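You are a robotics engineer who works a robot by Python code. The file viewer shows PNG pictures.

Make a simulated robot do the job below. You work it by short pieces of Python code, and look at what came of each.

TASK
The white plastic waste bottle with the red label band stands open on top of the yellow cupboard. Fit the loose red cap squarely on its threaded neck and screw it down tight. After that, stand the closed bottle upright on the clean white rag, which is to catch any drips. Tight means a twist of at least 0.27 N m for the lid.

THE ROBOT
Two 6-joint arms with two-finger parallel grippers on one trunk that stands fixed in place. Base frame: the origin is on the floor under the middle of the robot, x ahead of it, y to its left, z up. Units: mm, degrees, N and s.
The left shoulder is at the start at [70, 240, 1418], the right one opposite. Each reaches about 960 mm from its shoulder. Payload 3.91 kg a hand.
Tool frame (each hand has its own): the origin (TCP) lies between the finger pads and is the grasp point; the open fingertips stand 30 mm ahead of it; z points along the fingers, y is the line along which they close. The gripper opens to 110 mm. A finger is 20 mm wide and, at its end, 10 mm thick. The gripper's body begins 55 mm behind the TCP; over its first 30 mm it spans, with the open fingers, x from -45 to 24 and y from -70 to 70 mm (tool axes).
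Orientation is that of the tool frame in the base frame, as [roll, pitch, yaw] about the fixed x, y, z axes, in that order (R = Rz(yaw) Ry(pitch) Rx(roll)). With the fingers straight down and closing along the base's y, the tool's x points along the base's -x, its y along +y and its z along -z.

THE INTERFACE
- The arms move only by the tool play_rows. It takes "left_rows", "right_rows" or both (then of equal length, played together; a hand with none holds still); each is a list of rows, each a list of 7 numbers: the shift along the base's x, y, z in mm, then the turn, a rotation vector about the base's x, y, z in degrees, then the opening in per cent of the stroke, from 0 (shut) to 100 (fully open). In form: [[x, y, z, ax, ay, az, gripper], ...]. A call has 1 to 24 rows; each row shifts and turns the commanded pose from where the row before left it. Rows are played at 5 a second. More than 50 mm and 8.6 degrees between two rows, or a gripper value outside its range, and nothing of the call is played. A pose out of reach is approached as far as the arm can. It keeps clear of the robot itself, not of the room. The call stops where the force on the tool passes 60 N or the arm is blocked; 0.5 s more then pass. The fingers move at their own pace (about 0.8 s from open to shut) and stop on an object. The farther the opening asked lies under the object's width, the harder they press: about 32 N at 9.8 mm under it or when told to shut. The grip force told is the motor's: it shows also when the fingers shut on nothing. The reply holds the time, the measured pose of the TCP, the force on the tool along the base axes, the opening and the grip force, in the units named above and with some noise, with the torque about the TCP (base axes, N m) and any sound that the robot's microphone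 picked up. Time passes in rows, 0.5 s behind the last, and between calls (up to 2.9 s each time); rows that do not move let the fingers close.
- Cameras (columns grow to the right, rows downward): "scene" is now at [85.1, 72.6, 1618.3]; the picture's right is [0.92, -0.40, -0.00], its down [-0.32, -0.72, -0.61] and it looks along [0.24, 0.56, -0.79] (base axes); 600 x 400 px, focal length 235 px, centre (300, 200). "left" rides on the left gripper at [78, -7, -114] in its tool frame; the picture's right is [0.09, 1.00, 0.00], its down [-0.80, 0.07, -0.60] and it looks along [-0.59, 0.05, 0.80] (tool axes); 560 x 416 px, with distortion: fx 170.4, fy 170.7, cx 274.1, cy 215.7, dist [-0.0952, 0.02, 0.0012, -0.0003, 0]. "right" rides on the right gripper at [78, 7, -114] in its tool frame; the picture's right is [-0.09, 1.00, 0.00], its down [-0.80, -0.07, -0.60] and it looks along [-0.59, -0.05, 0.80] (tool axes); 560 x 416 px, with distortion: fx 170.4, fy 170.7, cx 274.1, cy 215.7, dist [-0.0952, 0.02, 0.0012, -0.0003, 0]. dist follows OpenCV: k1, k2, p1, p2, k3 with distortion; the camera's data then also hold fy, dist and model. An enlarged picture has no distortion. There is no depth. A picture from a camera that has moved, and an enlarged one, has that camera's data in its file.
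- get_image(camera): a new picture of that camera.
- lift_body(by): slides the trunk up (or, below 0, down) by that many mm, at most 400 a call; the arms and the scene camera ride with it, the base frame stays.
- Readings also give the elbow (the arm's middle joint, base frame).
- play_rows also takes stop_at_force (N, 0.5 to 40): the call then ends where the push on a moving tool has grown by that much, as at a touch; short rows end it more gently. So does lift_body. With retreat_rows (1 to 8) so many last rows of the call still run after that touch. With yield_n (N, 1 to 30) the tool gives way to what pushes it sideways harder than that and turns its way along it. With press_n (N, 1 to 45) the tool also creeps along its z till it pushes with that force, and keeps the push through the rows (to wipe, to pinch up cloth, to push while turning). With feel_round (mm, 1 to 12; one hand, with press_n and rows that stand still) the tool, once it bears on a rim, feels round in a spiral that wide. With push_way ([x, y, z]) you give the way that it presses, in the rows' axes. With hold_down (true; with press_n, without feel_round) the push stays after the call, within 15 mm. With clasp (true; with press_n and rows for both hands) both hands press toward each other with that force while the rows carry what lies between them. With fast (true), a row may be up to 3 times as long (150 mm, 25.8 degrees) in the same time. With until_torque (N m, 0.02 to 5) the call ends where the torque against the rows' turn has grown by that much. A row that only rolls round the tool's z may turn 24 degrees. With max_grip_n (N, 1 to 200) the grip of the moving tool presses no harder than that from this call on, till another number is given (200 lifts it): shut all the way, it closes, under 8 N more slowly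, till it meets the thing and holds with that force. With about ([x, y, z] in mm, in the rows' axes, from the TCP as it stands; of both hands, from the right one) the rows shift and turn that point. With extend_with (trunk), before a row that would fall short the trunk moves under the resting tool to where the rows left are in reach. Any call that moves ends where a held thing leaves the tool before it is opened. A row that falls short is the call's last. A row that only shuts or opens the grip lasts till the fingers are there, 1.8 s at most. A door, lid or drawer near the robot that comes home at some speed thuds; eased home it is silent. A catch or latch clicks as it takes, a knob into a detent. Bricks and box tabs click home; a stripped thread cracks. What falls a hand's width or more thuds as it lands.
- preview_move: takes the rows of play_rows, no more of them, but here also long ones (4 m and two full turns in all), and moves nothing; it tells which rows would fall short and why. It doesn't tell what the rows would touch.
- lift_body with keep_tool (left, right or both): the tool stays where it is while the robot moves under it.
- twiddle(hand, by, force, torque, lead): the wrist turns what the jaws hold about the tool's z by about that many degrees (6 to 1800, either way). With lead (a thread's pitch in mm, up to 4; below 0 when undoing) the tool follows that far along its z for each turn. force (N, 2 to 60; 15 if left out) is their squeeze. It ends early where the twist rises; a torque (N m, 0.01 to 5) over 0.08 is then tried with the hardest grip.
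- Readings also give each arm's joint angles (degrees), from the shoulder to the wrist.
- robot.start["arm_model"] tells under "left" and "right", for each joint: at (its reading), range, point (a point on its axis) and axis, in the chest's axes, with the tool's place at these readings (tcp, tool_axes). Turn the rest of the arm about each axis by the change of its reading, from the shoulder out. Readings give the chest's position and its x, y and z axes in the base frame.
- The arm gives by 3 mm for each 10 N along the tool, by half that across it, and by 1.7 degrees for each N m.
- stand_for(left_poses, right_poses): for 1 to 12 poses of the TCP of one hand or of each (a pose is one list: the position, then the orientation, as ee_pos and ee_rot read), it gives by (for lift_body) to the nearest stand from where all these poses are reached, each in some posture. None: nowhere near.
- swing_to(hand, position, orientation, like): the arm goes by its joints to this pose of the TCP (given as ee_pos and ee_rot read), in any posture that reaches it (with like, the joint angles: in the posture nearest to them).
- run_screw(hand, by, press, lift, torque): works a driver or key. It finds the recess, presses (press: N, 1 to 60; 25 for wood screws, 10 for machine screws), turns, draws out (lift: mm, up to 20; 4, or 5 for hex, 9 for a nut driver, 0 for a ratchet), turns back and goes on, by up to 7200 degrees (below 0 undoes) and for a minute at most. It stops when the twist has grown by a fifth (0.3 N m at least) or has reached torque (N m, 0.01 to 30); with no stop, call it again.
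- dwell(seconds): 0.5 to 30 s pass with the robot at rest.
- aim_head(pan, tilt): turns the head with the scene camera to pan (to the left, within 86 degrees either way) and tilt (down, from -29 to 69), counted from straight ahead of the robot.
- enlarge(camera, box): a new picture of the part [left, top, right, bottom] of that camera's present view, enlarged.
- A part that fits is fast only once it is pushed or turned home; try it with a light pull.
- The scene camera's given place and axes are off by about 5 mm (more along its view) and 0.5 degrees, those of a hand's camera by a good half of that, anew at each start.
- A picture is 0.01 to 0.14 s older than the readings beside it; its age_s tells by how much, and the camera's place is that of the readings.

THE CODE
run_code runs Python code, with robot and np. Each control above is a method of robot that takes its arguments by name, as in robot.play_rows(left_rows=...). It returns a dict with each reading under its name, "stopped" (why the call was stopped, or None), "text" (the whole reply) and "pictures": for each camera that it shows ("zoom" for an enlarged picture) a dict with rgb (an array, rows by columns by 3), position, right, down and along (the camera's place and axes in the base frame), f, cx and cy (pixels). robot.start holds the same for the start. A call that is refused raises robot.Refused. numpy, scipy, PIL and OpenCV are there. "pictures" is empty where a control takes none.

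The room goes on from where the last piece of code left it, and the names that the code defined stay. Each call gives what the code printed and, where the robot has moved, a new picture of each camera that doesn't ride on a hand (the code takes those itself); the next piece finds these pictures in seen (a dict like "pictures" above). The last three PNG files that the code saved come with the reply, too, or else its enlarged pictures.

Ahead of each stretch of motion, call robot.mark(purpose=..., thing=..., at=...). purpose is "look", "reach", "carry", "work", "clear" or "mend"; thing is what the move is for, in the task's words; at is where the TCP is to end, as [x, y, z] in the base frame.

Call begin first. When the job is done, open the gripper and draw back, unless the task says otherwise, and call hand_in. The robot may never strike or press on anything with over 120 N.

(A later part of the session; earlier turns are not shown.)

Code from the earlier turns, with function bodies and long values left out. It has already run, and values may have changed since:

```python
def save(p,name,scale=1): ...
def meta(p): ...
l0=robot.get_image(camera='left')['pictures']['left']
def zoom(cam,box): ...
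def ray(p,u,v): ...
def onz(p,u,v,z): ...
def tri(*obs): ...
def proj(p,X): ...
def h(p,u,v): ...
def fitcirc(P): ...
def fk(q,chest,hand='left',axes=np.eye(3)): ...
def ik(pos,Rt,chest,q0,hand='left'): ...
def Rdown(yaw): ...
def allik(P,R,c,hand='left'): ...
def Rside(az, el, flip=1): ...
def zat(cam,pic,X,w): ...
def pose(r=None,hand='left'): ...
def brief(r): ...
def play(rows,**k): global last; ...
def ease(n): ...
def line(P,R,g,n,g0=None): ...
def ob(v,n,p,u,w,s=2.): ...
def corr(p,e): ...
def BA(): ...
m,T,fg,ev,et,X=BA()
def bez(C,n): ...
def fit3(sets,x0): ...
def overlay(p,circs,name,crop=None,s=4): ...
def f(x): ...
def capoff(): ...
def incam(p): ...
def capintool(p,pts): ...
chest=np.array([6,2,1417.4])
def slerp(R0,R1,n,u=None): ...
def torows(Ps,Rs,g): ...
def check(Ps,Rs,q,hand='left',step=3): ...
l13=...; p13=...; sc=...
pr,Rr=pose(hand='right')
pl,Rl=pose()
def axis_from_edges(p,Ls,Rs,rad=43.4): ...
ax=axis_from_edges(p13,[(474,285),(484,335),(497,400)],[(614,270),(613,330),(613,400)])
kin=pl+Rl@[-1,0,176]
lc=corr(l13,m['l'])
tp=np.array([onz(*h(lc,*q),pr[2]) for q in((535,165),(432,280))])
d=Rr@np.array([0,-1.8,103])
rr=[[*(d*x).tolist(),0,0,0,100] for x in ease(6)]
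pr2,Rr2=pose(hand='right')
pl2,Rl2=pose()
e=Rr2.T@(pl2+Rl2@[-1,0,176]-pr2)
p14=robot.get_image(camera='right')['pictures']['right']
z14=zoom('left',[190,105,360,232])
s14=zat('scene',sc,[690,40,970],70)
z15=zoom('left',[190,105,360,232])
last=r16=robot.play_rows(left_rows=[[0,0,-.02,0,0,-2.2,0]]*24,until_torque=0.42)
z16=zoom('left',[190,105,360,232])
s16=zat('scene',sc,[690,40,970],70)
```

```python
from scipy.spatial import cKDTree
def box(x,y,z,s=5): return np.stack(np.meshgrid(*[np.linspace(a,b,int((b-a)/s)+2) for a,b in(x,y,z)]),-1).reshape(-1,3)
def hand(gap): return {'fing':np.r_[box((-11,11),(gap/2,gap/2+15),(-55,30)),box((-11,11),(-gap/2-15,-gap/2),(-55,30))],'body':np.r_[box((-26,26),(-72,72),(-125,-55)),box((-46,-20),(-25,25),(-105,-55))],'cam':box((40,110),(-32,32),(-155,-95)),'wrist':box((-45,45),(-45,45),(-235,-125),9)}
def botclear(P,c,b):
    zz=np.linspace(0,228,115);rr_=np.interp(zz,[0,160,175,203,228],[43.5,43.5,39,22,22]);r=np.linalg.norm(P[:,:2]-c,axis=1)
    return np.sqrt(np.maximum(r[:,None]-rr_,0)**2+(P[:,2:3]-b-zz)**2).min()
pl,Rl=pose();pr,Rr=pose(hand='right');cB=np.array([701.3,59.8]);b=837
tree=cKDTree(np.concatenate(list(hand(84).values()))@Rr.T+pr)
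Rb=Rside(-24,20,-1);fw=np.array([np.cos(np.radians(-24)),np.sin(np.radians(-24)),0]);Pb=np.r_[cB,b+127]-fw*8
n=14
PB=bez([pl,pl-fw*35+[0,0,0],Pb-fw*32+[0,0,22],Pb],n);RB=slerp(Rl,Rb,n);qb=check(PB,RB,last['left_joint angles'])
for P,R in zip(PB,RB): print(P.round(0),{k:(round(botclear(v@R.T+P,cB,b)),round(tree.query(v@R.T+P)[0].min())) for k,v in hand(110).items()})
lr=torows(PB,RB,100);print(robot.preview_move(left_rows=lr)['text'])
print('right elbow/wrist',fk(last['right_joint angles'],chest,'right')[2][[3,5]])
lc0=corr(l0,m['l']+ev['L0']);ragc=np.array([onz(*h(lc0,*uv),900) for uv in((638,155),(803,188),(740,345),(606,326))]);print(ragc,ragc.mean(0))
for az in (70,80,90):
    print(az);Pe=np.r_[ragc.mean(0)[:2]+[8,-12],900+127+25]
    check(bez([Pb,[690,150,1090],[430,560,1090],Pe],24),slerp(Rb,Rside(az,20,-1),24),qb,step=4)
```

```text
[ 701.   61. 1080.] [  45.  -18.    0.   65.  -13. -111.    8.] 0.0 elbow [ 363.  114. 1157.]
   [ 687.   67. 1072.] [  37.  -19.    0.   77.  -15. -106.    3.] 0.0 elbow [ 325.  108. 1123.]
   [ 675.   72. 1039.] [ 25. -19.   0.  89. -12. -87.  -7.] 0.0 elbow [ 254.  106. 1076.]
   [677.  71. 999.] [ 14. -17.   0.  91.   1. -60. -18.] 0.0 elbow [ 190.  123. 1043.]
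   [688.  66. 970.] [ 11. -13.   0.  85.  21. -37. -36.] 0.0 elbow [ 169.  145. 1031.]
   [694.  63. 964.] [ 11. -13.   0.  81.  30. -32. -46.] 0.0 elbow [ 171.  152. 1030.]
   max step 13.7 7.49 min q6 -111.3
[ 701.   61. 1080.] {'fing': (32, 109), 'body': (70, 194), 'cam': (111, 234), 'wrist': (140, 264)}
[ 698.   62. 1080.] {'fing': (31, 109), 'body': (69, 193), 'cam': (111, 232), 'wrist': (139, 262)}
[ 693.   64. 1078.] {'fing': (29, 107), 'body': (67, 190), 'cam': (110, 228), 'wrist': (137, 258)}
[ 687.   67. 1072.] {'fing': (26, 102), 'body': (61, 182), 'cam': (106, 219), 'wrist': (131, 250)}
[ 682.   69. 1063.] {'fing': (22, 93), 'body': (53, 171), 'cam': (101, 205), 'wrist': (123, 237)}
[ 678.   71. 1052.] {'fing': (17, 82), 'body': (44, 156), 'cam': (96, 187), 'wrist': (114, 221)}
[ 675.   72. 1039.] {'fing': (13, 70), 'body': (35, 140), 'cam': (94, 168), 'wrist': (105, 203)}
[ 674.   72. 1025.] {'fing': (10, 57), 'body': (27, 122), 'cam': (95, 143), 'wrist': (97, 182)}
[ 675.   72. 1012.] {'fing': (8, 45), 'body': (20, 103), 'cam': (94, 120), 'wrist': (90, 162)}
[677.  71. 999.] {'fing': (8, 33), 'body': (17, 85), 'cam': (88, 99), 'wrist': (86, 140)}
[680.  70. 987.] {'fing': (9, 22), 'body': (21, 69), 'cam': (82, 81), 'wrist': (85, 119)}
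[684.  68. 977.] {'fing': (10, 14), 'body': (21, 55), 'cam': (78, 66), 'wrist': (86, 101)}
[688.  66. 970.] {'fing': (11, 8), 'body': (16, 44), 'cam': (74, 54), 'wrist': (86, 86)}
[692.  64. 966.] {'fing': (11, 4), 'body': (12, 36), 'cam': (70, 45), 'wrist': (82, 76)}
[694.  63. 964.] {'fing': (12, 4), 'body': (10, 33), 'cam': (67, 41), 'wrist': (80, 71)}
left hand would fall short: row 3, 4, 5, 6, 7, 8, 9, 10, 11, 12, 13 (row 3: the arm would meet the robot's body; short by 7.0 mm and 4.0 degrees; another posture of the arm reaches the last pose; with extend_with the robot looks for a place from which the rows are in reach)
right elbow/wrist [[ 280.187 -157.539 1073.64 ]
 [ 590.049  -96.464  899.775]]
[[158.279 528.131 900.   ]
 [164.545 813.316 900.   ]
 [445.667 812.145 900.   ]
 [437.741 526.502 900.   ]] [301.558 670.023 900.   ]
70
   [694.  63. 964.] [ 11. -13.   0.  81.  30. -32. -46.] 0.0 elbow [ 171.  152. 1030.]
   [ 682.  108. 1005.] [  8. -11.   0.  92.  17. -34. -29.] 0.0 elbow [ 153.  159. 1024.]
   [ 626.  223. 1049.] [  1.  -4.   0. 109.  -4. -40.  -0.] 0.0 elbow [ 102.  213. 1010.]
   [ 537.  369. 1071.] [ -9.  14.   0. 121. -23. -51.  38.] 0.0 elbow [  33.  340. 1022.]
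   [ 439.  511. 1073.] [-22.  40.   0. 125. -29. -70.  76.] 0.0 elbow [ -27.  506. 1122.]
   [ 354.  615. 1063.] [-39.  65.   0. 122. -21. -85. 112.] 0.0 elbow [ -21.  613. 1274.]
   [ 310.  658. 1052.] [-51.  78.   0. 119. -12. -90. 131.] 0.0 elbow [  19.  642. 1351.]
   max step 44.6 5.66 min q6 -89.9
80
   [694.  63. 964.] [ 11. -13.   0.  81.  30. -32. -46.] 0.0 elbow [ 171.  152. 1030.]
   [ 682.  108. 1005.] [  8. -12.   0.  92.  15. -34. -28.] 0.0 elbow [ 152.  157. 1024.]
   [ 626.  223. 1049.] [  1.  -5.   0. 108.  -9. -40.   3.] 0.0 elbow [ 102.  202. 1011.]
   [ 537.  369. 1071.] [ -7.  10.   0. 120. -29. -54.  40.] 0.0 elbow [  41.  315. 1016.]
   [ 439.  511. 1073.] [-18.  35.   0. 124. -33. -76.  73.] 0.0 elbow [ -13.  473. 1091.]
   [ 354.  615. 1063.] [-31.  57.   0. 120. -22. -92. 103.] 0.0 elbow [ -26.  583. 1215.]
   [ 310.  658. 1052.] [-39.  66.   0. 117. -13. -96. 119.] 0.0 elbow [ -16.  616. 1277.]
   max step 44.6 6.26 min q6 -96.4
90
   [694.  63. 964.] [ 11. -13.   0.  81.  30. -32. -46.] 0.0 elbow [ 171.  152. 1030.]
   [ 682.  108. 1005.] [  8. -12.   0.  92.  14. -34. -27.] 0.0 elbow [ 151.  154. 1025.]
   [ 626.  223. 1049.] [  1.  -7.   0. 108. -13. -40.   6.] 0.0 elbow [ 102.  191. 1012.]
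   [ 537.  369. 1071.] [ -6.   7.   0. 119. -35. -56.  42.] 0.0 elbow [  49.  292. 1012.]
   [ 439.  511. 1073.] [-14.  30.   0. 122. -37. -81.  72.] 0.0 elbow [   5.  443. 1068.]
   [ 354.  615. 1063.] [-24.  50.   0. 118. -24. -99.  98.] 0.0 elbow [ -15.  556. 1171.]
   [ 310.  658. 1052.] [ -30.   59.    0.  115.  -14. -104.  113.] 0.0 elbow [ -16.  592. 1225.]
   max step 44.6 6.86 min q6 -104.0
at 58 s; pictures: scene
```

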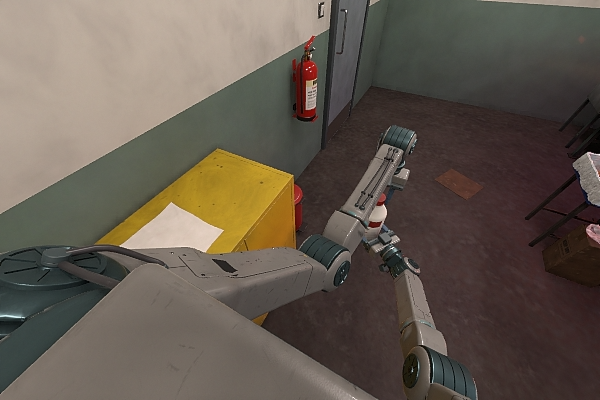

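```python
def Rs_path(az0,az1,el0,el1,ua,ue): return np.array([Rside(az0+(az1-az0)*a,el0+(el1-el0)*e,-1) for a,e in zip(ua,ue)])
cands={}
for az in (-45,-60,-75):
    n=17;u=np.r_[0,np.cumsum(ease(n))].clip(0,1)
    fw=np.array([np.cos(np.radians(az)),np.sin(np.radians(az)),0]);Pb=np.r_[cB,b+138]-fw*8
    PB=bez([pl,pl-fw*35,Pb-fw*32+[0,0,22],Pb],n)
    RB=Rs_path(0.4,az,90,17,1-(1-u)**1.8,u);RB[0]=Rl
    print(az);qb=check(PB,RB,last['left_joint angles'],step=4)
    cl=np.array([[(botclear(v@R.T+P,cB,b),tree.query(v@R.T+P)[0].min()) for k,v in hand(110).items()] for P,R in zip(PB,RB)]);print(cl.min(0).round(0).tolist())
    lr=torows(PB,RB,100);print(robot.preview_move(left_rows=lr)['text']);cands[az]=(PB,RB,qb)
```

```text
-45
   [ 701.   61. 1080.] [  45.  -18.    0.   65.  -13. -111.    8.] 0.0 elbow [ 363.  114. 1157.]
   [ 689.   72. 1072.] [  37.  -19.    0.   78.  -15. -105.   -7.] 0.0 elbow [ 322.  110. 1120.]
   [ 681.   81. 1036.] [ 24. -14.   0.  90.   2. -85. -27.] 0.0 elbow [ 254.  138. 1065.]
   [684.  77. 997.] [ 17.  -7.   0.  86.  32. -61. -47.] 0.0 elbow [ 211.  189. 1036.]
   [694.  67. 976.] [ 16.  -5.   0.  77.  57. -48. -68.] 0.0 elbow [ 206.  203. 1032.]
   [696.  65. 975.] [ 16.  -5.   0.  76.  59. -48. -69.] 0.0 elbow [ 207.  203. 1032.]
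   max step 10.5 7.53 min q6 -111.3
[[8.0, 14.0], [15.0, 45.0], [67.0, 64.0], [85.0, 95.0]]
left hand would fall short: row 4, 5, 6, 7, 8, 9, 10, 11, 12, 13, 14, 15, 16 (row 4: the arm would meet the robot's body; short by 7.0 mm and 6.0 degrees; another posture of the arm reaches the last pose; with extend_with the robot looks for a place from which the rows are in reach)
-60
   [ 701.   61. 1080.] [  45.  -18.    0.   65.  -13. -111.    8.] 0.0 elbow [ 363.  114. 1157.]
   [ 693.   75. 1072.] [  37.  -18.    0.   78.  -13. -105.  -10.] 0.0 elbow [ 325.  115. 1121.]
   [ 687.   85. 1036.] [ 26. -11.   0.  87.   9. -87. -35.] 0.0 elbow [ 269.  160. 1067.]
   [689.  81. 997.] [ 22.  -3.   0.  80.  45. -69. -60.] 0.0 elbow [ 244.  218. 1046.]
   [696.  68. 976.] [ 22.  -2.   0.  69.  67. -62. -78.] 0.0 elbow [ 246.  229. 1047.]
   [697.  67. 975.] [ 22.  -2.   0.  68.  69. -61. -80.] 0.0 elbow [ 246.  229. 1047.]
   max step 10.5 8.59 min q6 -111.3
[[6.0, 14.0], [15.0, 53.0], [67.0, 62.0], [85.0, 99.0]]
left hand would fall short: row 4, 5, 6, 7, 8, 9 (row 4: the arm would meet the robot's body; short by 4.0 mm and 4.0 degrees; another posture of the arm reaches the last pose; with extend_with the robot looks for a place from which the rows are in reach)
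-75
   [ 701.   61. 1080.] [  45.  -18.    0.   65.  -13. -111.    8.] 0.0 elbow [ 363.  114. 1157.]
   [ 697.   77. 1072.] [  38.  -17.    0.   77.  -12. -104.  -14.] 0.0 elbow [ 329.  119. 1122.]
   [ 694.   88. 1036.] [ 29.  -9.   0.  84.  16. -89. -44.] 0.0 elbow [ 287.  178. 1074.]
   [695.  83. 997.] [ 28.  -1.   0.  71.  53. -78. -71.] 0.0 elbow [ 282.  235. 1066.]
   [699.  69. 976.] [ 30.   0.   0.  58.  72. -75. -88.] 0.0 elbow [ 293.  242. 1072.]
   [699.  68. 975.] [ 30.   0.   0.  57.  74. -75. -89.] 0.0 elbow [ 294.  242. 1073.]
   max step 10.5 9.79 min q6 -111.3
[[4.0, 14.0], [15.0, 61.0], [67.0, 63.0], [85.0, 100.0]]
every row is in reach
at 58 s; pictures: scene
```

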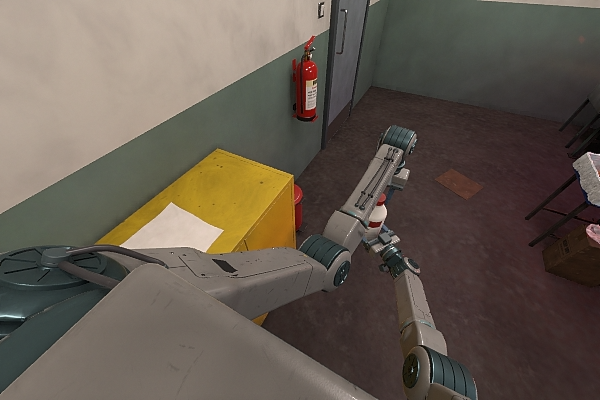

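```python
AZ=-70;EL=17;n=19;u=np.r_[0,np.cumsum(ease(n))].clip(0,1);ua=1-(1-u)**1.9
RB=Rs_path(0.4,AZ,90,EL,ua,u**1.1);RB[0]=Rl
sz=bez([[0,pl[2]],[35,pl[2]],[40,b+160],[8,b+138]],n);azs=np.radians(0.4+(AZ-.4)*ua)
PB=np.c_[cB[0]-sz[:,0]*np.cos(azs),cB[1]-sz[:,0]*np.sin(azs),sz[:,1]];PB+=np.outer(1-u,pl-PB[0])
qb=check(PB,RB,last['left_joint angles'],step=4)
cl=np.array([[(botclear(v@R.T+P,cB,b),tree.query(v@R.T+P)[0].min()) for k,v in hand(110).items()] for P,R in zip(PB,RB)]);print(cl.min(0).round(0).tolist())
print(robot.preview_move(left_rows=torows(PB,RB,100))['text'])
Pe=np.array([305,660,900+138+22.]);n2=30;u2=np.r_[0,np.cumsum(ease(n2))].clip(0,1)
PC=bez([PB[-1],[715,230,1110],[560,600,1100],Pe],n2);RC=Rs_path(AZ,80,EL,EL,u2,u2)
check(PC,RC,qb,step=2)
i1=[0,4,7,10,14,19];i2=list(range(2,31,2))
print(robot.preview_move(left_rows=torows(np.r_[PB[i1],PC[i2]],np.r_[RB[i1],RC[i2]],100))['text'])
```

```text
[ 701.   61. 1080.] [  45.  -18.    0.   65.  -13. -111.    8.] 0.0 elbow [ 363.  114. 1157.]
   [ 687.   64. 1074.] [  39.  -19.    0.   75.  -15. -108.  -10.] 0.0 elbow [ 331.  107. 1128.]
   [ 680.   79. 1045.] [ 29. -13.   0.  86.   4. -95. -37.] 0.0 elbow [ 286.  146. 1081.]
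   [ 689.   84. 1008.] [ 26.  -4.   0.  79.  38. -80. -59.] 0.0 elbow [ 270.  215. 1059.]
   [696.  74. 982.] [ 26.  -0.   0.  66.  64. -72. -79.] 0.0 elbow [ 274.  238. 1061.]
   [699.  67. 975.] [ 27.  -0.   0.  61.  72. -70. -86.] 0.0 elbow [ 277.  239. 1063.]
   max step 9.8 8.42 min q6 -111.3
[[11.0, 14.0], [15.0, 60.0], [67.0, 62.0], [85.0, 100.0]]
left hand would fall short: row 4, 5, 6, 7 (row 4: the arm would meet the robot's body; short by 6.0 mm and 7.0 degrees; another posture of the arm reaches the last pose; with extend_with the robot looks for a place from which the rows are in reach)
   [699.  67. 975.] [ 27.  -0.   0.  61.  72. -70. -86.] 0.0 elbow [ 277.  239. 1063.]
   [699.  78. 984.] [ 26.   1.   0.  64.  72. -69. -83.] 0.0 elbow [ 269.  244. 1058.]
   [ 700.  104. 1001.] [ 23.   2.   0.  71.  71. -65. -77.] 0.0 elbow [ 252.  258. 1050.]
   [ 696.  142. 1022.] [ 19.   5.   0.  79.  69. -59. -68.] 0.0 elbow [ 228.  279. 1041.]
   [ 687.  193. 1042.] [ 15.  10.   0.  88.  65. -52. -57.] 0.0 elbow [ 198.  310. 1034.]
   [ 670.  252. 1060.] [ 10.  15.   0.  96.  57. -43. -41.] 0.0 elbow [ 162.  348. 1033.]
   [ 646.  317. 1073.] [  4.  22.   0. 103.  41. -36. -19.] 0.0 elbow [ 123.  392. 1041.]
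   [ 614.  383. 1081.] [ -2.  29.   0. 109.  17. -33.  13.] 0.0 elbow [  84.  438. 1059.]
   [ 575.  448. 1086.] [ -8.  36.   0. 113.  -6. -38.  44.] 0.0 elbow [  48.  482. 1088.]
   [ 531.  508. 1086.] [-14.  43.   0. 116. -20. -49.  67.] 0.0 elbow [  21.  521. 1123.]
   [ 483.  559. 1083.] [-20.  50.   0. 117. -26. -61.  82.] 0.0 elbow [   1.  553. 1162.]
   [ 434.  600. 1078.] [-26.  55.   0. 117. -26. -73.  94.] 0.0 elbow [ -10.  578. 1200.]
   [ 387.  629. 1072.] [-31.  60.   0. 118. -24. -83. 104.] 0.0 elbow [ -16.  596. 1233.]
   [ 347.  647. 1066.] [-35.  63.   0. 117. -20. -91. 111.] 0.0 elbow [ -17.  607. 1258.]
   [ 318.  657. 1062.] [-39.  66.   0. 117. -17. -96. 117.] 0.0 elbow [ -17.  614. 1274.]
   [ 305.  660. 1060.] [-40.  67.   0. 117. -15. -98. 120.] 0.0 elbow [ -17.  617. 1281.]
   max step 37.8 7.25 min q6 -98.0
left hand would fall short: row 1, 2, 3, 4, 5, 6, 7, 8 (row 1: the arm would meet the robot's body; short by 6.0 mm and 6.0 degrees; another posture of the arm reaches the last pose; with extend_with the robot looks for a place from which the rows are in reach)
at 58 s; pictures: scene
```

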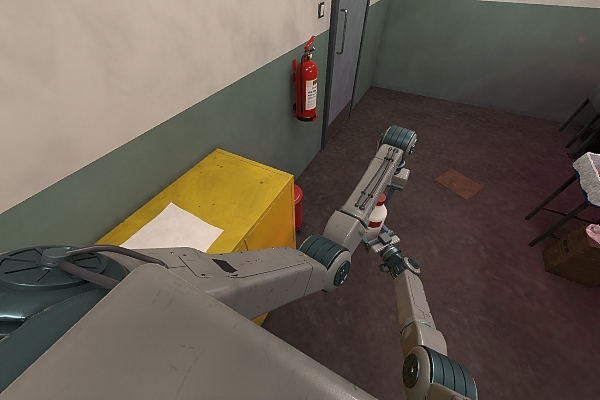

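```python
AZ=-74;n=21
tt=np.linspace(0,1,300);az_t=1-(1-tt)**3;el_t=tt**1.6
s=np.r_[0,np.cumsum(np.hypot(np.diff(az_t)*74,np.diff(el_t)*73))];u=np.r_[0,np.cumsum(ease(n))].clip(0,1)
ua=np.interp(u*s[-1],s,az_t);ue=np.interp(u*s[-1],s,el_t)
RB=Rs_path(0.4,AZ,90,EL,ua,ue);RB[0]=Rl
C=np.array([[0,pl[2]],[30,pl[2]-12],[40,b+160],[8,b+138]]);e_=ue[:,None]
sz=(1-e_)**3*C[0]+3*e_*(1-e_)**2*C[1]+3*e_**2*(1-e_)*C[2]+e_**3*C[3];azs=np.radians(0.4+(AZ-.4)*ua)
PB=np.c_[cB[0]-sz[:,0]*np.cos(azs),cB[1]-sz[:,0]*np.sin(azs),sz[:,1]];PB+=np.outer(1-u,pl-PB[0])
qb=check(PB,RB,last['left_joint angles'],step=4)
cl=np.array([[(botclear(v@R.T+P,cB,b),tree.query(v@R.T+P)[0].min()) for k,v in hand(110).items()] for P,R in zip(PB,RB)]);print(cl.min(0).round(0).tolist())
print(robot.preview_move(left_rows=torows(PB,RB,100))['text'])
PC=bez([PB[-1],[715,230,1110],[560,600,1100],Pe],n2);RC=Rs_path(AZ,80,EL,EL,u2,u2)
i1=[0,4,7,9,11,13,16,21];i2=list(range(2,31,2))
print(robot.preview_move(left_rows=torows(np.r_[PB[i1],PC[i2]],np.r_[RB[i1],RC[i2]],100))['text'])
```

```text
[ 701.   61. 1080.] [  45.  -18.    0.   65.  -13. -111.    8.] 0.0 elbow [ 363.  114. 1157.]
   [ 700.   61. 1079.] [  44.  -18.    0.   66.  -14. -111.   -5.] 0.0 elbow [ 359.  112. 1154.]
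   [ 695.   65. 1075.] [  41.  -17.    0.   73.  -10. -108.  -32.] 0.0 elbow [ 343.  118. 1135.]
   [ 692.   82. 1050.] [  35.  -10.    0.   78.   15. -100.  -57.] 0.0 elbow [ 319.  173. 1098.]
   [ 694.   84. 1000.] [ 29.  -1.   0.  70.  51. -82. -72.] 0.0 elbow [ 292.  234. 1072.]
   [699.  69. 976.] [ 29.   0.   0.  59.  72. -74. -87.] 0.0 elbow [ 290.  242. 1070.]
   [699.  67. 975.] [ 29.   0.   0.  57.  73. -74. -88.] 0.0 elbow [ 291.  242. 1071.]
   max step 13.4 8.4 min q6 -111.3
[[12.0, 14.0], [15.0, 60.0], [67.0, 63.0], [85.0, 100.0]]
every row is in reach
every row is in reach
at 58 s; pictures: scene
```

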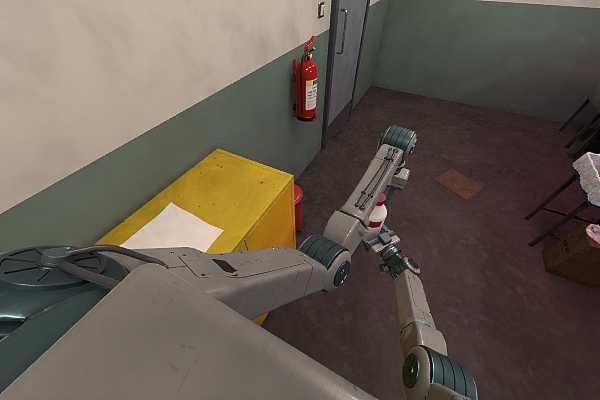

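```python
robot.mark(purpose='reach',thing='closed waste bottle',at=PB[-1].round(0).tolist())
last=r17=robot.play_rows(left_rows=[[0,0,0,0,0,0,55]]+torows(PB,RB,100));print(last['text'])
l17=robot.get_image(camera='left')['pictures']['left'];save(l17,'l17.png',2)
s17=zat('scene',sc,[700,60,990],52);save(s17,'s17.png',2)
pl,Rl=pose();print(Rl.T@(np.r_[cB,pl[2]]-pl))
```

```text
t: 64.0
left_ee_pos: [698.5, 68.6, 977.4]
left_ee_rot: [-179.5, 73.2, 106.6]
left_ft_force: [0.6, 0.9, -1.0]
left_moment: [0.04, 0.01, 0.0]
left_finger_gap: 110.0
left_finger_force: 0.0
left_joint angles: [28.8, 0.3, 0.0, 58.9, 73.5, -74.0, -87.6]
left_elbow: [282.4, 243.2, 1069.2]
right_ee_pos: [700.9, 58.4, 895.1]
right_ee_rot: [166.9, 89.7, -138.8]
right_ft_force: [0.2, 0.8, 0.9]
right_moment: [0.0, -0.01, -0.02]
right_finger_gap: 83.3
right_finger_force: 24.6
right_joint angles: [28.2, -11.5, 0.0, 35.0, 102.9, -49.6, -124.9]
right_elbow: [278.1, -157.9, 1073.2]
left joints allow a turn about the tool's z of: [80.0, -260.0]
trunk travel left (down, up): [-913.0, 27.0]
chest position: [5.9, 1.0, 1416.5]
chest axes: [[1.0, 0.0, -0.0034], [0.0, 1.0, -0.0005], [0.0034, 0.0005, 1.0]]
head pan, tilt: [27.9, 48.1]
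[-2.669  0.246  8.837]
at 64 s; pictures: scene, l17.png, s17.png
```

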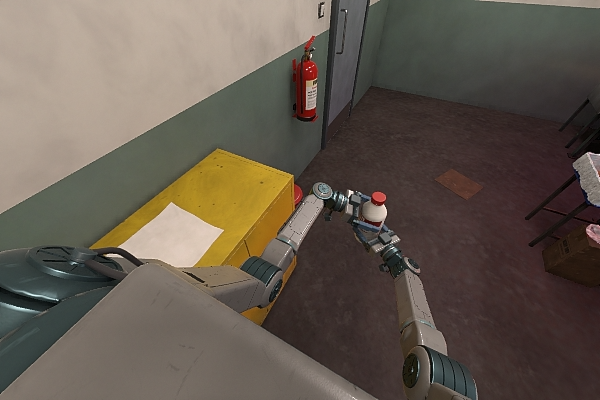

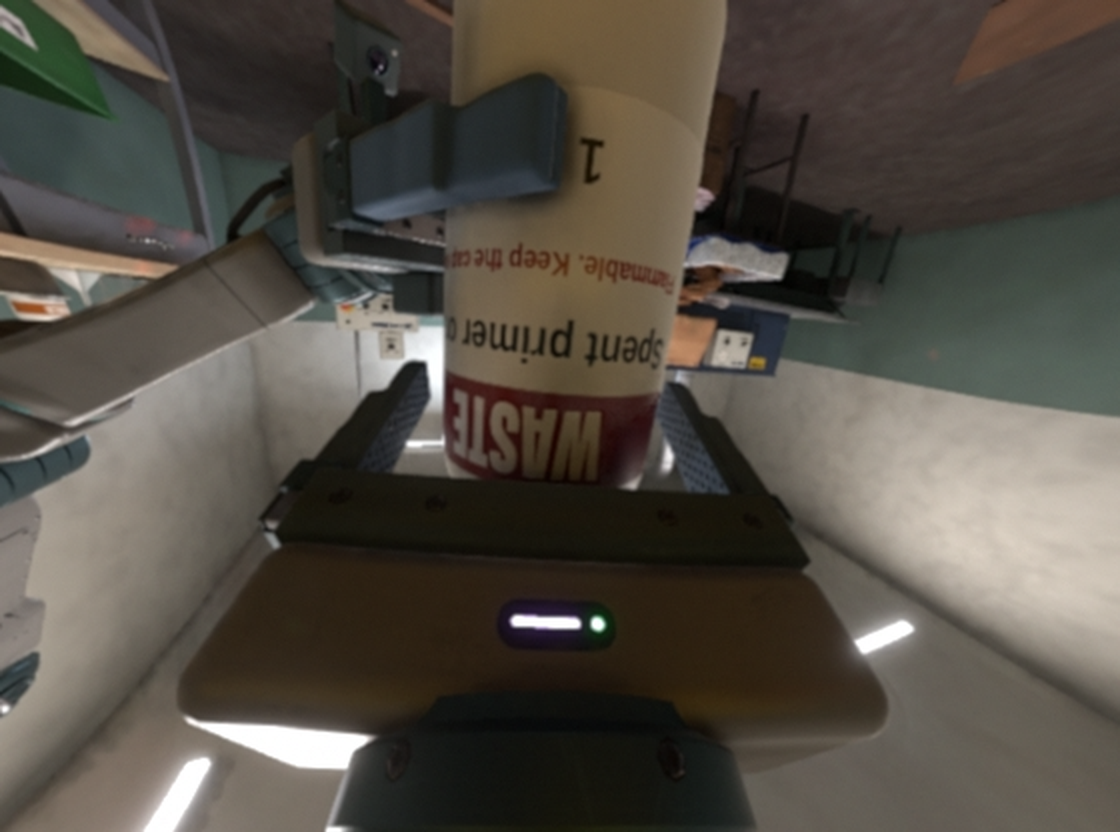

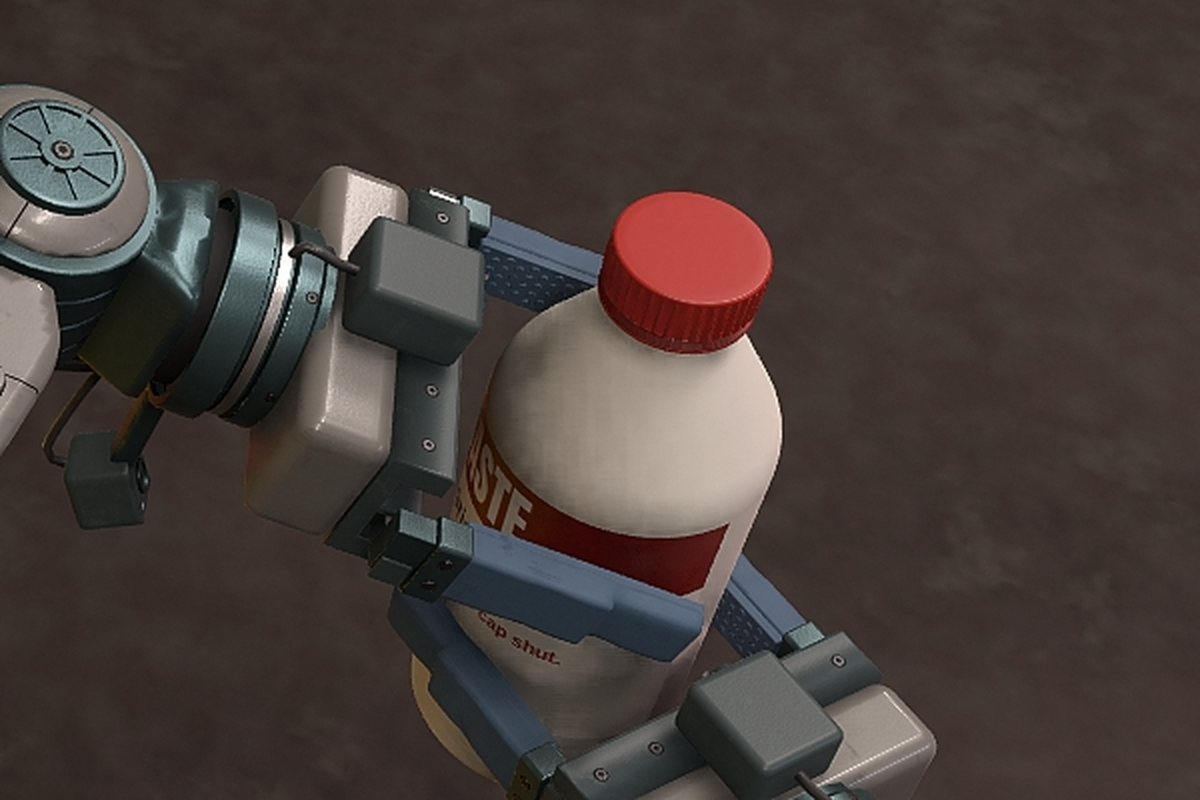

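```python
last=r18=robot.play_rows(left_rows=[[0]*7,[0]*7],max_grip_n=25)
print(last['left_finger_gap'],last['left_finger_force'],last['left_ft_force'],last['left_ee_pos'],last['left_ee_rot'])
if 80<last['left_finger_gap']<88 and last['left_finger_force']>20:
    pr,Rr=pose(hand='right');d=-Rr[:,2]*140
    robot.mark(purpose='clear',thing='closed waste bottle',at=(pr+d).round(0).tolist())
    last=r19=robot.play_rows(right_rows=[[0,0,0,0,0,0,100]]+[[*(d*x).tolist(),0,0,0,100] for x in ease(6)]);print(last['text'])
    pl,Rl=pose()
    PC=bez([pl,[715,230,1110],[560,600,1100],Pe+[0,0,4]],n2);RC=Rs_path(AZ,80,EL,EL,u2,u2)
    print(robot.preview_move(left_rows=torows(PC[::2],RC[::2],0))['text'])
    allp=np.concatenate(list(hand(84).values()));lo=[]
    for P,R in zip(PC,RC):
        W=np.r_[allp@R.T+P,[P+[0,45,-142]]];W=W[W[:,1]>420];lo.append(round(W[:,2].min()) if len(W) else None)
    print(lo)
    l19=robot.get_image(camera='left')['pictures']['left'];save(l19,'l19.png',2)
```

```text
82.4 24.7 [1.7, 0.3, 0.5] [698.7, 68.2, 975.8] [-179.2, 73.3, 107.0]
t: 68.3
left_ee_pos: [697.3, 66.5, 975.1]
left_ee_rot: [-179.1, 73.3, 107.1]
left_ft_force: [0.2, 0.4, 0.2]
left_moment: [0.01, -0.03, -0.02]
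left_finger_gap: 82.4
left_finger_force: 25.1
left_joint angles: [28.9, 0.2, 0.0, 58.6, 73.5, -74.0, -87.6]
left_elbow: [285.5, 239.7, 1065.1]
right_ee_pos: [616.8, -57.5, 896.3]
right_ee_rot: [167.4, 89.7, -138.1]
right_ft_force: [-0.5, -0.9, -0.2]
right_moment: [-0.01, -0.01, -0.02]
right_finger_gap: 109.7
right_finger_force: 0.0
right_joint angles: [10.4, -2.7, 0.0, 63.4, 98.6, -54.8, -109.7]
right_elbow: [165.1, -220.5, 1021.7]
right joints allow a turn about the tool's z of: [280.0, -60.0]
trunk travel left (down, up): [-913.0, 27.0]
chest position: [3.9, 0.7, 1417.1]
chest axes: [[1.0, 0.0, -0.0029], [0.0, 1.0, 0.0], [0.0029, 0.0, 1.0]]
head pan, tilt: [27.9, 48.1]
every row is in reach
[None, None, None, None, None, None, None, None, None, None, None, 1088, 1079, 1069, 940, 943, 944, 945, 945, 944, 943, 941, 938, 936, 933, 930, 928, 926, 924, 923, 922]
at 68 s; pictures: scene, l19.png
```

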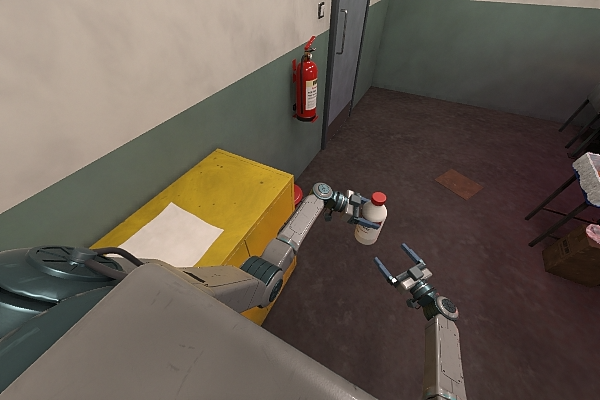

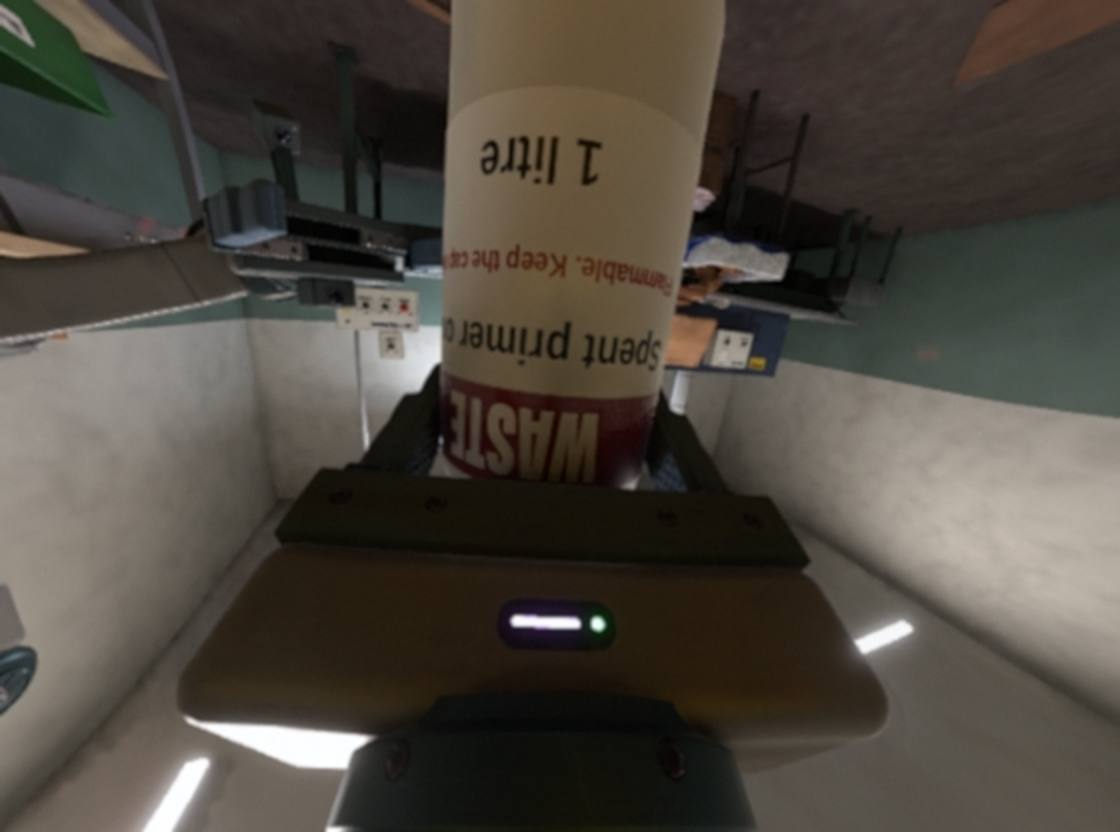

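```python
w=np.minimum(1,np.minimum(np.arange(1,25),np.arange(24,0,-1))/4.5);u3=np.r_[0,np.cumsum(w/w.sum())].clip(0,1)
PC=bez([pl,[715,230,1110],[560,600,1100],Pe+[0,0,2]],24);RC=Rs_path(AZ,80,EL,EL,u3,u3)
check(PC,RC,last['left_joint angles'],step=4)
lr=torows(PC,RC,0);t=robot.preview_move(left_rows=lr)['text'];print(t)
if 'fall short' not in t:
    robot.mark(purpose='carry',thing='closed waste bottle, onto the white rag',at=[305,660,1039])
    r20=play(lr)
    l20=robot.get_image(camera='left')['pictures']['left'];save(l20,'l20.png',2)
    sc=robot.get_image(camera='scene')['pictures']['scene'];s20=zat('scene',sc,[305,668,1020],100);save(s20,'s20.png',2)
    p20=robot.get_image(camera='right')['pictures']['right'];z20=zat('right',p20,[305,668,1020],65);save(z20,'z20.png',2)
    print('bottle axis',pose()[1]@pose(r18)[1].T@[0,0,1])
```

```text
[697.  66. 975.] [ 29.   0.   0.  58.  73. -74. -88.] 0.0 elbow [ 289.  241. 1070.]
   [ 697.  121. 1011.] [ 21.   4.   0.  75.  70. -62. -73.] 0.0 elbow [ 239.  267. 1044.]
   [ 670.  252. 1060.] [  9.  14.   0.  97.  52. -42. -38.] 0.0 elbow [ 158.  342. 1030.]
   [ 595.  416. 1084.] [ -5.  34.   0. 111.   8. -33.  27.] 0.0 elbow [  64.  467. 1077.]
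   [ 483.  558. 1084.] [-24.  56.   0. 117. -25. -55.  87.] 0.0 elbow [  -4.  579. 1199.]
   [ 367.  639. 1071.] [-38.  66.   0. 118. -22. -85. 112.] 0.0 elbow [ -11.  616. 1277.]
   [ 305.  660. 1062.] [-40.  67.   0. 118. -15. -98. 120.] 0.0 elbow [ -14.  619. 1286.]
   max step 47.0 7.53 min q6 -98.3
every row is in reach
t: 73.9
left_ee_pos: [303.5, 658.6, 1063.8]
left_ee_rot: [-179.4, 73.1, -99.2]
left_ft_force: [-0.9, -0.6, -0.4]
left_moment: [-0.02, -0.02, 0.01]
left_finger_gap: 82.4
left_finger_force: 25.1
left_joint angles: [-40.8, 68.3, 0.0, 118.5, -14.4, -99.4, 121.3]
left_elbow: [-13.5, 622.1, 1290.1]

stopped: None
, tilt: [27.9, 48.1]
bottle axis [0.002 0.003 1.   ]
at 74 s; pictures: scene, l20.png, s20.png, z20.png
```

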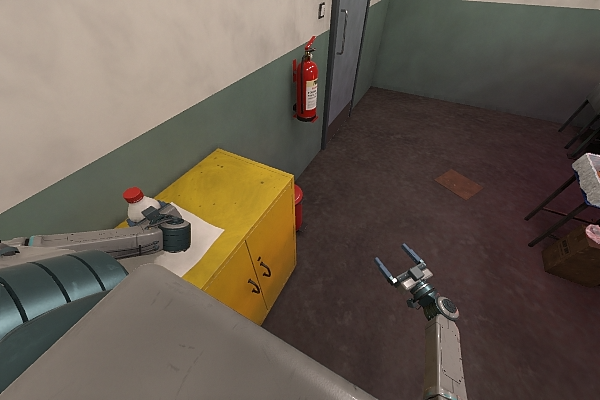

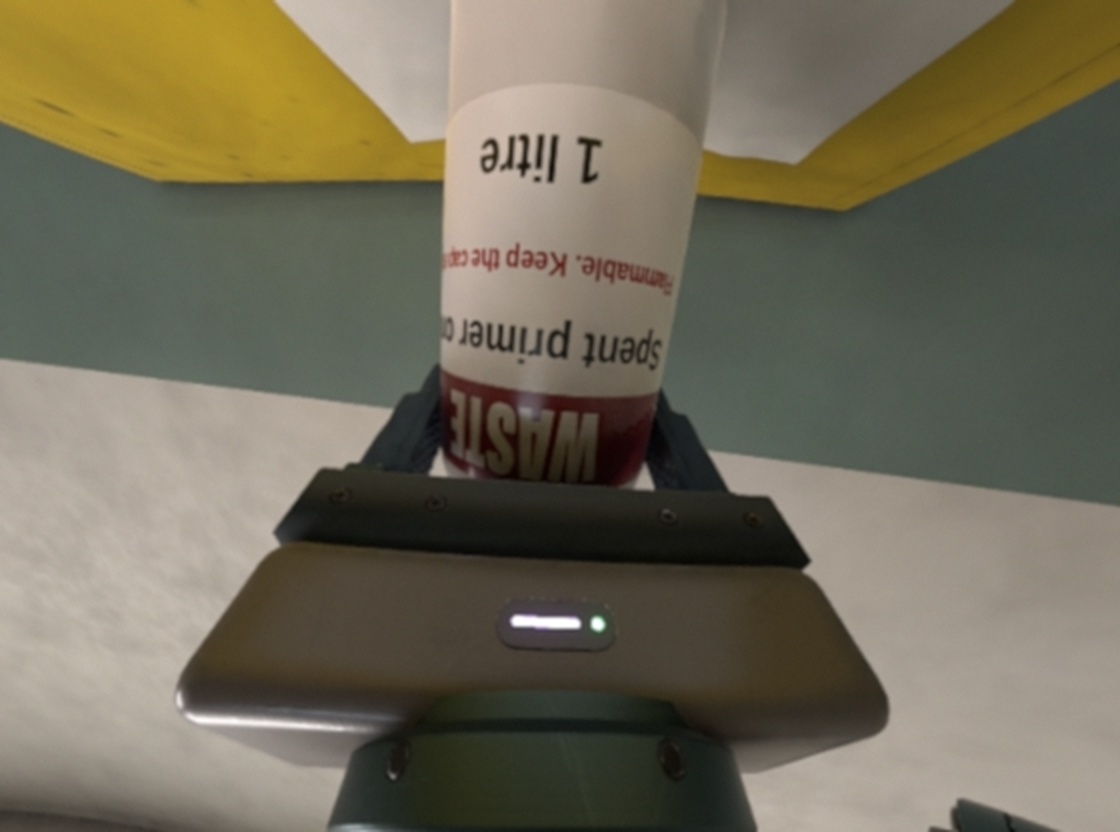

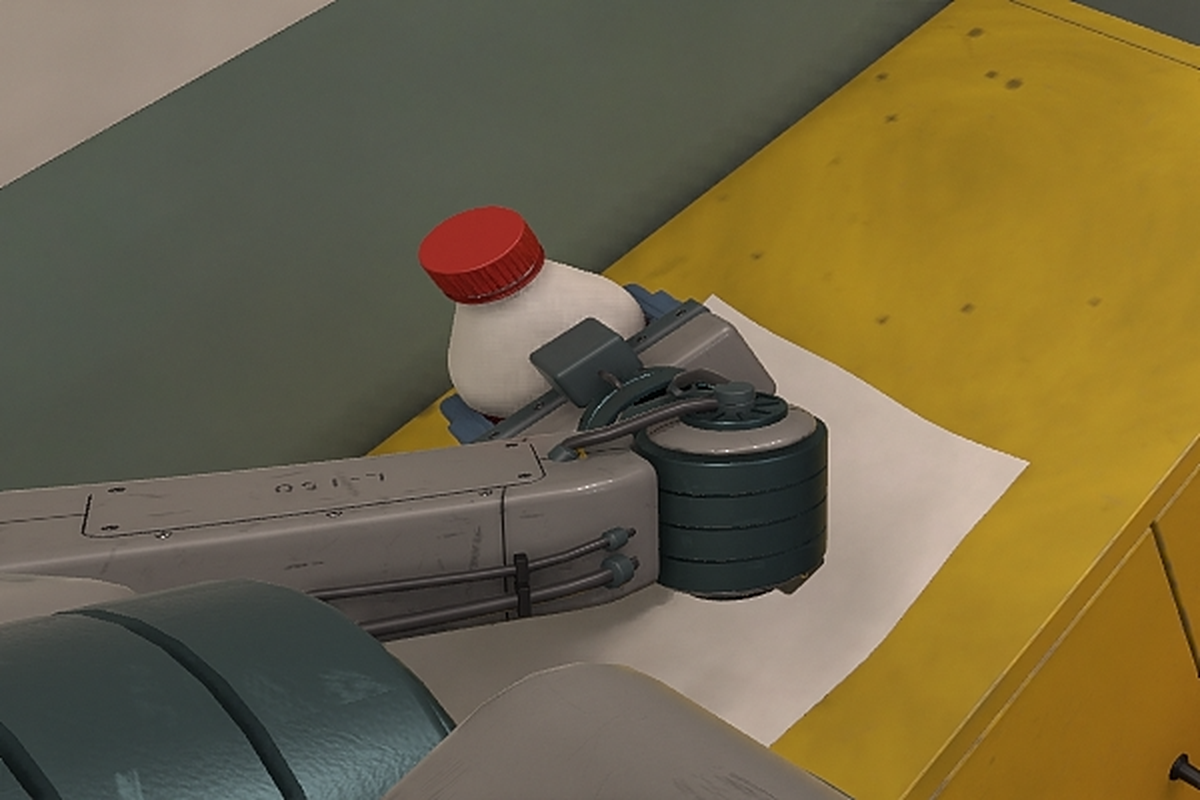

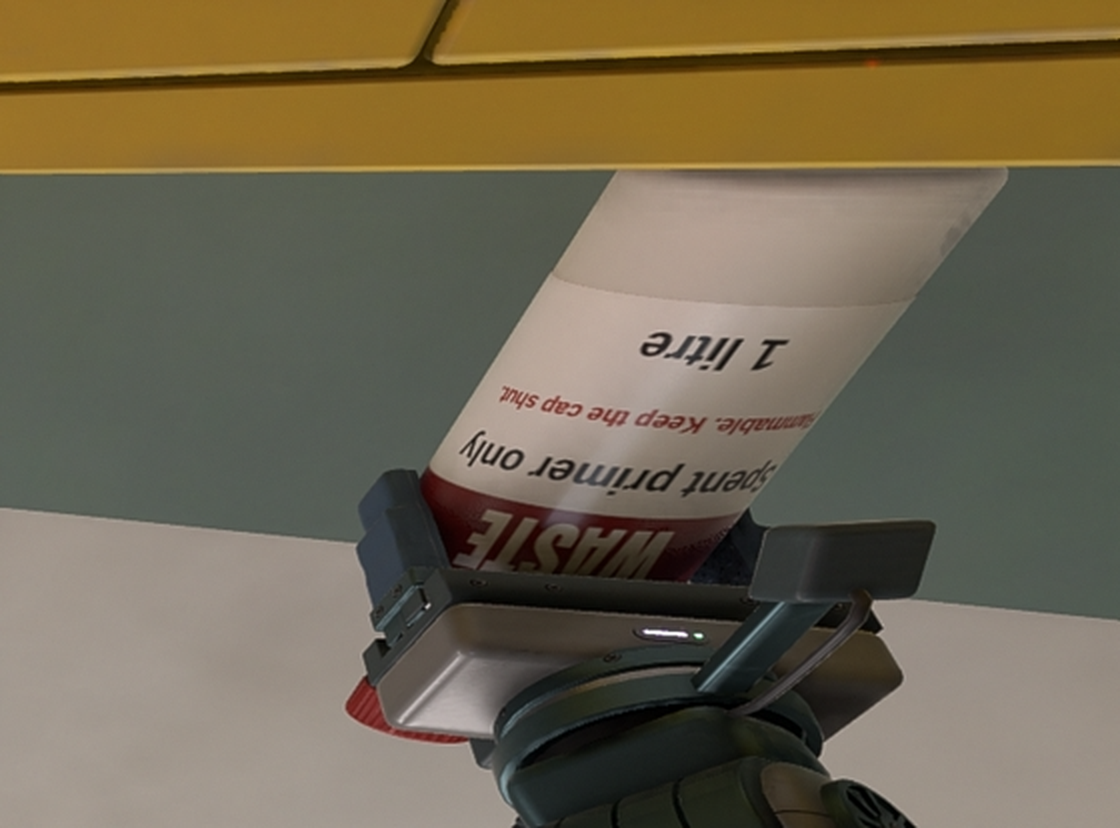

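```python
print(axis_from_edges(z20,[(618,171)],[(1004,184)]),axis_from_edges(z20,[(424,476)],[(750,510)]))
print(axis_from_edges(l20,[(451,20)],[(718,50)]),axis_from_edges(l20,[(441,350)],[(665,370)]))
r21=play([[0,0,-5,0,0,0,0]]*3+[[0,0,-3,0,0,0,0]]+[[0,0,-2,0,0,0,0]]*8,stop_at_force=3.5)
l21=robot.get_image(camera='left')['pictures']['left'];save(l21,'l21.png',2)
z21=zat('right',p20,[305,668,1020],65);save(z21,'z21.png',2)
```

```text
[295.375 678.426] [299.751 664.353]
[304.933 669.658] [305.216 666.206]
t: 76.5
left_ee_pos: [305.3, 661.6, 1038.5]
left_ee_rot: [-179.5, 73.0, -99.3]
left_ft_force: [-0.2, -0.4, -0.5]
left_moment: [0.0, 0.02, 0.0]
left_finger_gap: 82.3
left_finger_force: 25.1
left_joint angles: [-36.6, 60.1, 0.0, 114.8, -20.7, -95.4, 115.2]
left_elbow: [-36.7, 596.2, 1242.2]

stopped: stopped in row 10 (left hand): the force on the tool changed by as much as was asked; the commanded pose now lies on the row's line, as far along as the tool got
, tilt: [27.9, 48.1]
stopped in row 10 (left hand): the force on the tool changed by as much as was asked; the commanded pose now lies on the row's line, as far along as the tool got
at 76 s; pictures: scene, l21.png, z21.png
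```

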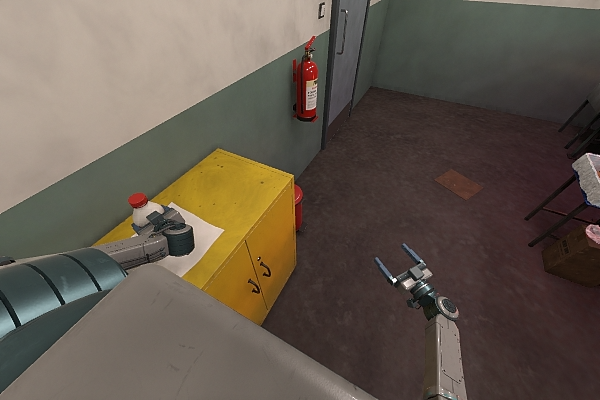

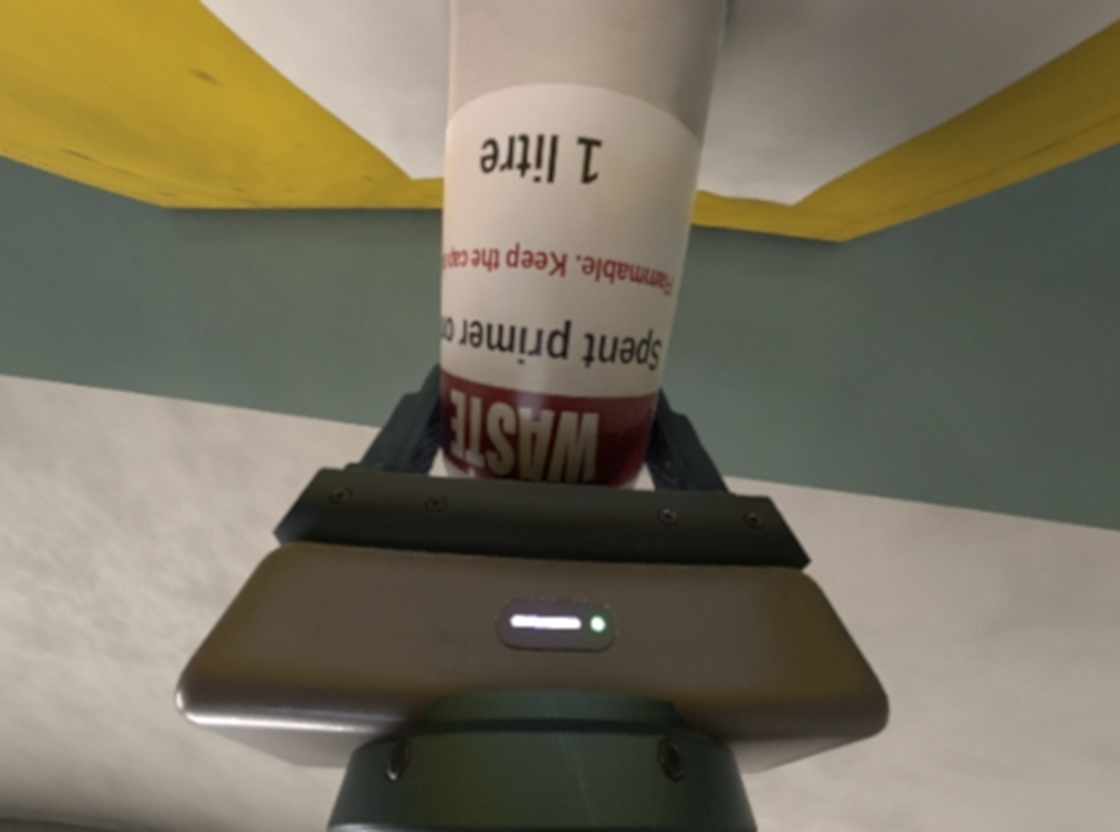

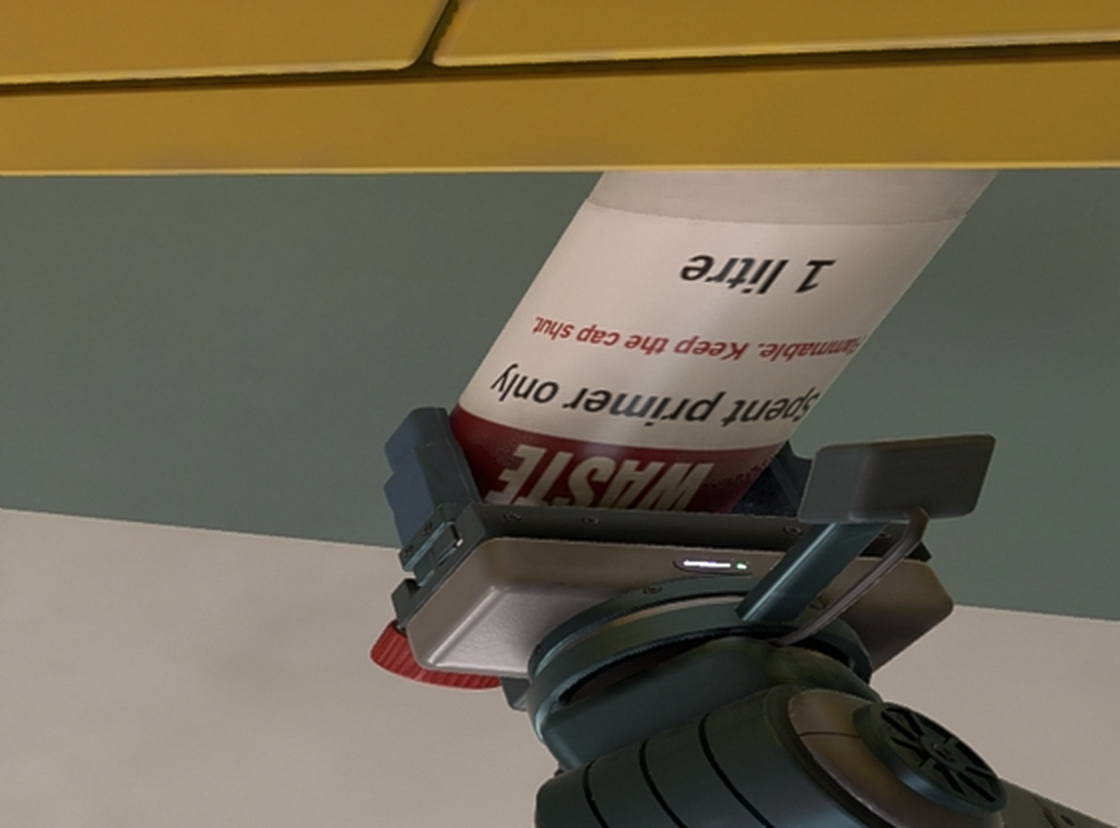

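```python
pl,Rl=pose();fw=Rl[:,2].copy();fw[2]=0;fw/=np.linalg.norm(fw);d=-fw*150+[0,0,10]
lr=[[0,0,0,0,0,0,100]]+[[*(d*x).tolist(),0,0,0,100] for x in ease(8)]
t=robot.preview_move(left_rows=lr)['text'];print(t)
if 'fall short' not in t:
    robot.mark(purpose='clear',thing='closed waste bottle',at=(pl+d).round(0).tolist())
    r22=play(lr)
    l22=robot.get_image(camera='left')['pictures']['left'];save(l22,'l22.png',2)
    z22=zat('right',p20,[305,668,1040],65);save(z22,'z22.png',2)
    s22=zat('scene',sc,[305,668,1020],100);save(s22,'s22.png',2)
```

```text
every row is in reach
t: 79.2
left_ee_pos: [280.0, 511.3, 1050.2]
left_ee_rot: [-179.7, 72.9, -99.7]
left_ft_force: [-0.8, -0.8, 0.3]
left_moment: [-0.01, -0.04, 0.0]
left_finger_gap: 110.0
left_finger_force: 0.0
left_joint angles: [-31.0, 27.9, 0.0, 129.0, -49.6, -98.3, 88.1]
left_elbow: [-100.4, 433.9, 1098.1]

stopped: None
, tilt: [27.9, 48.1]
at 79 s; pictures: scene, l22.png, z22.png, s22.png
```

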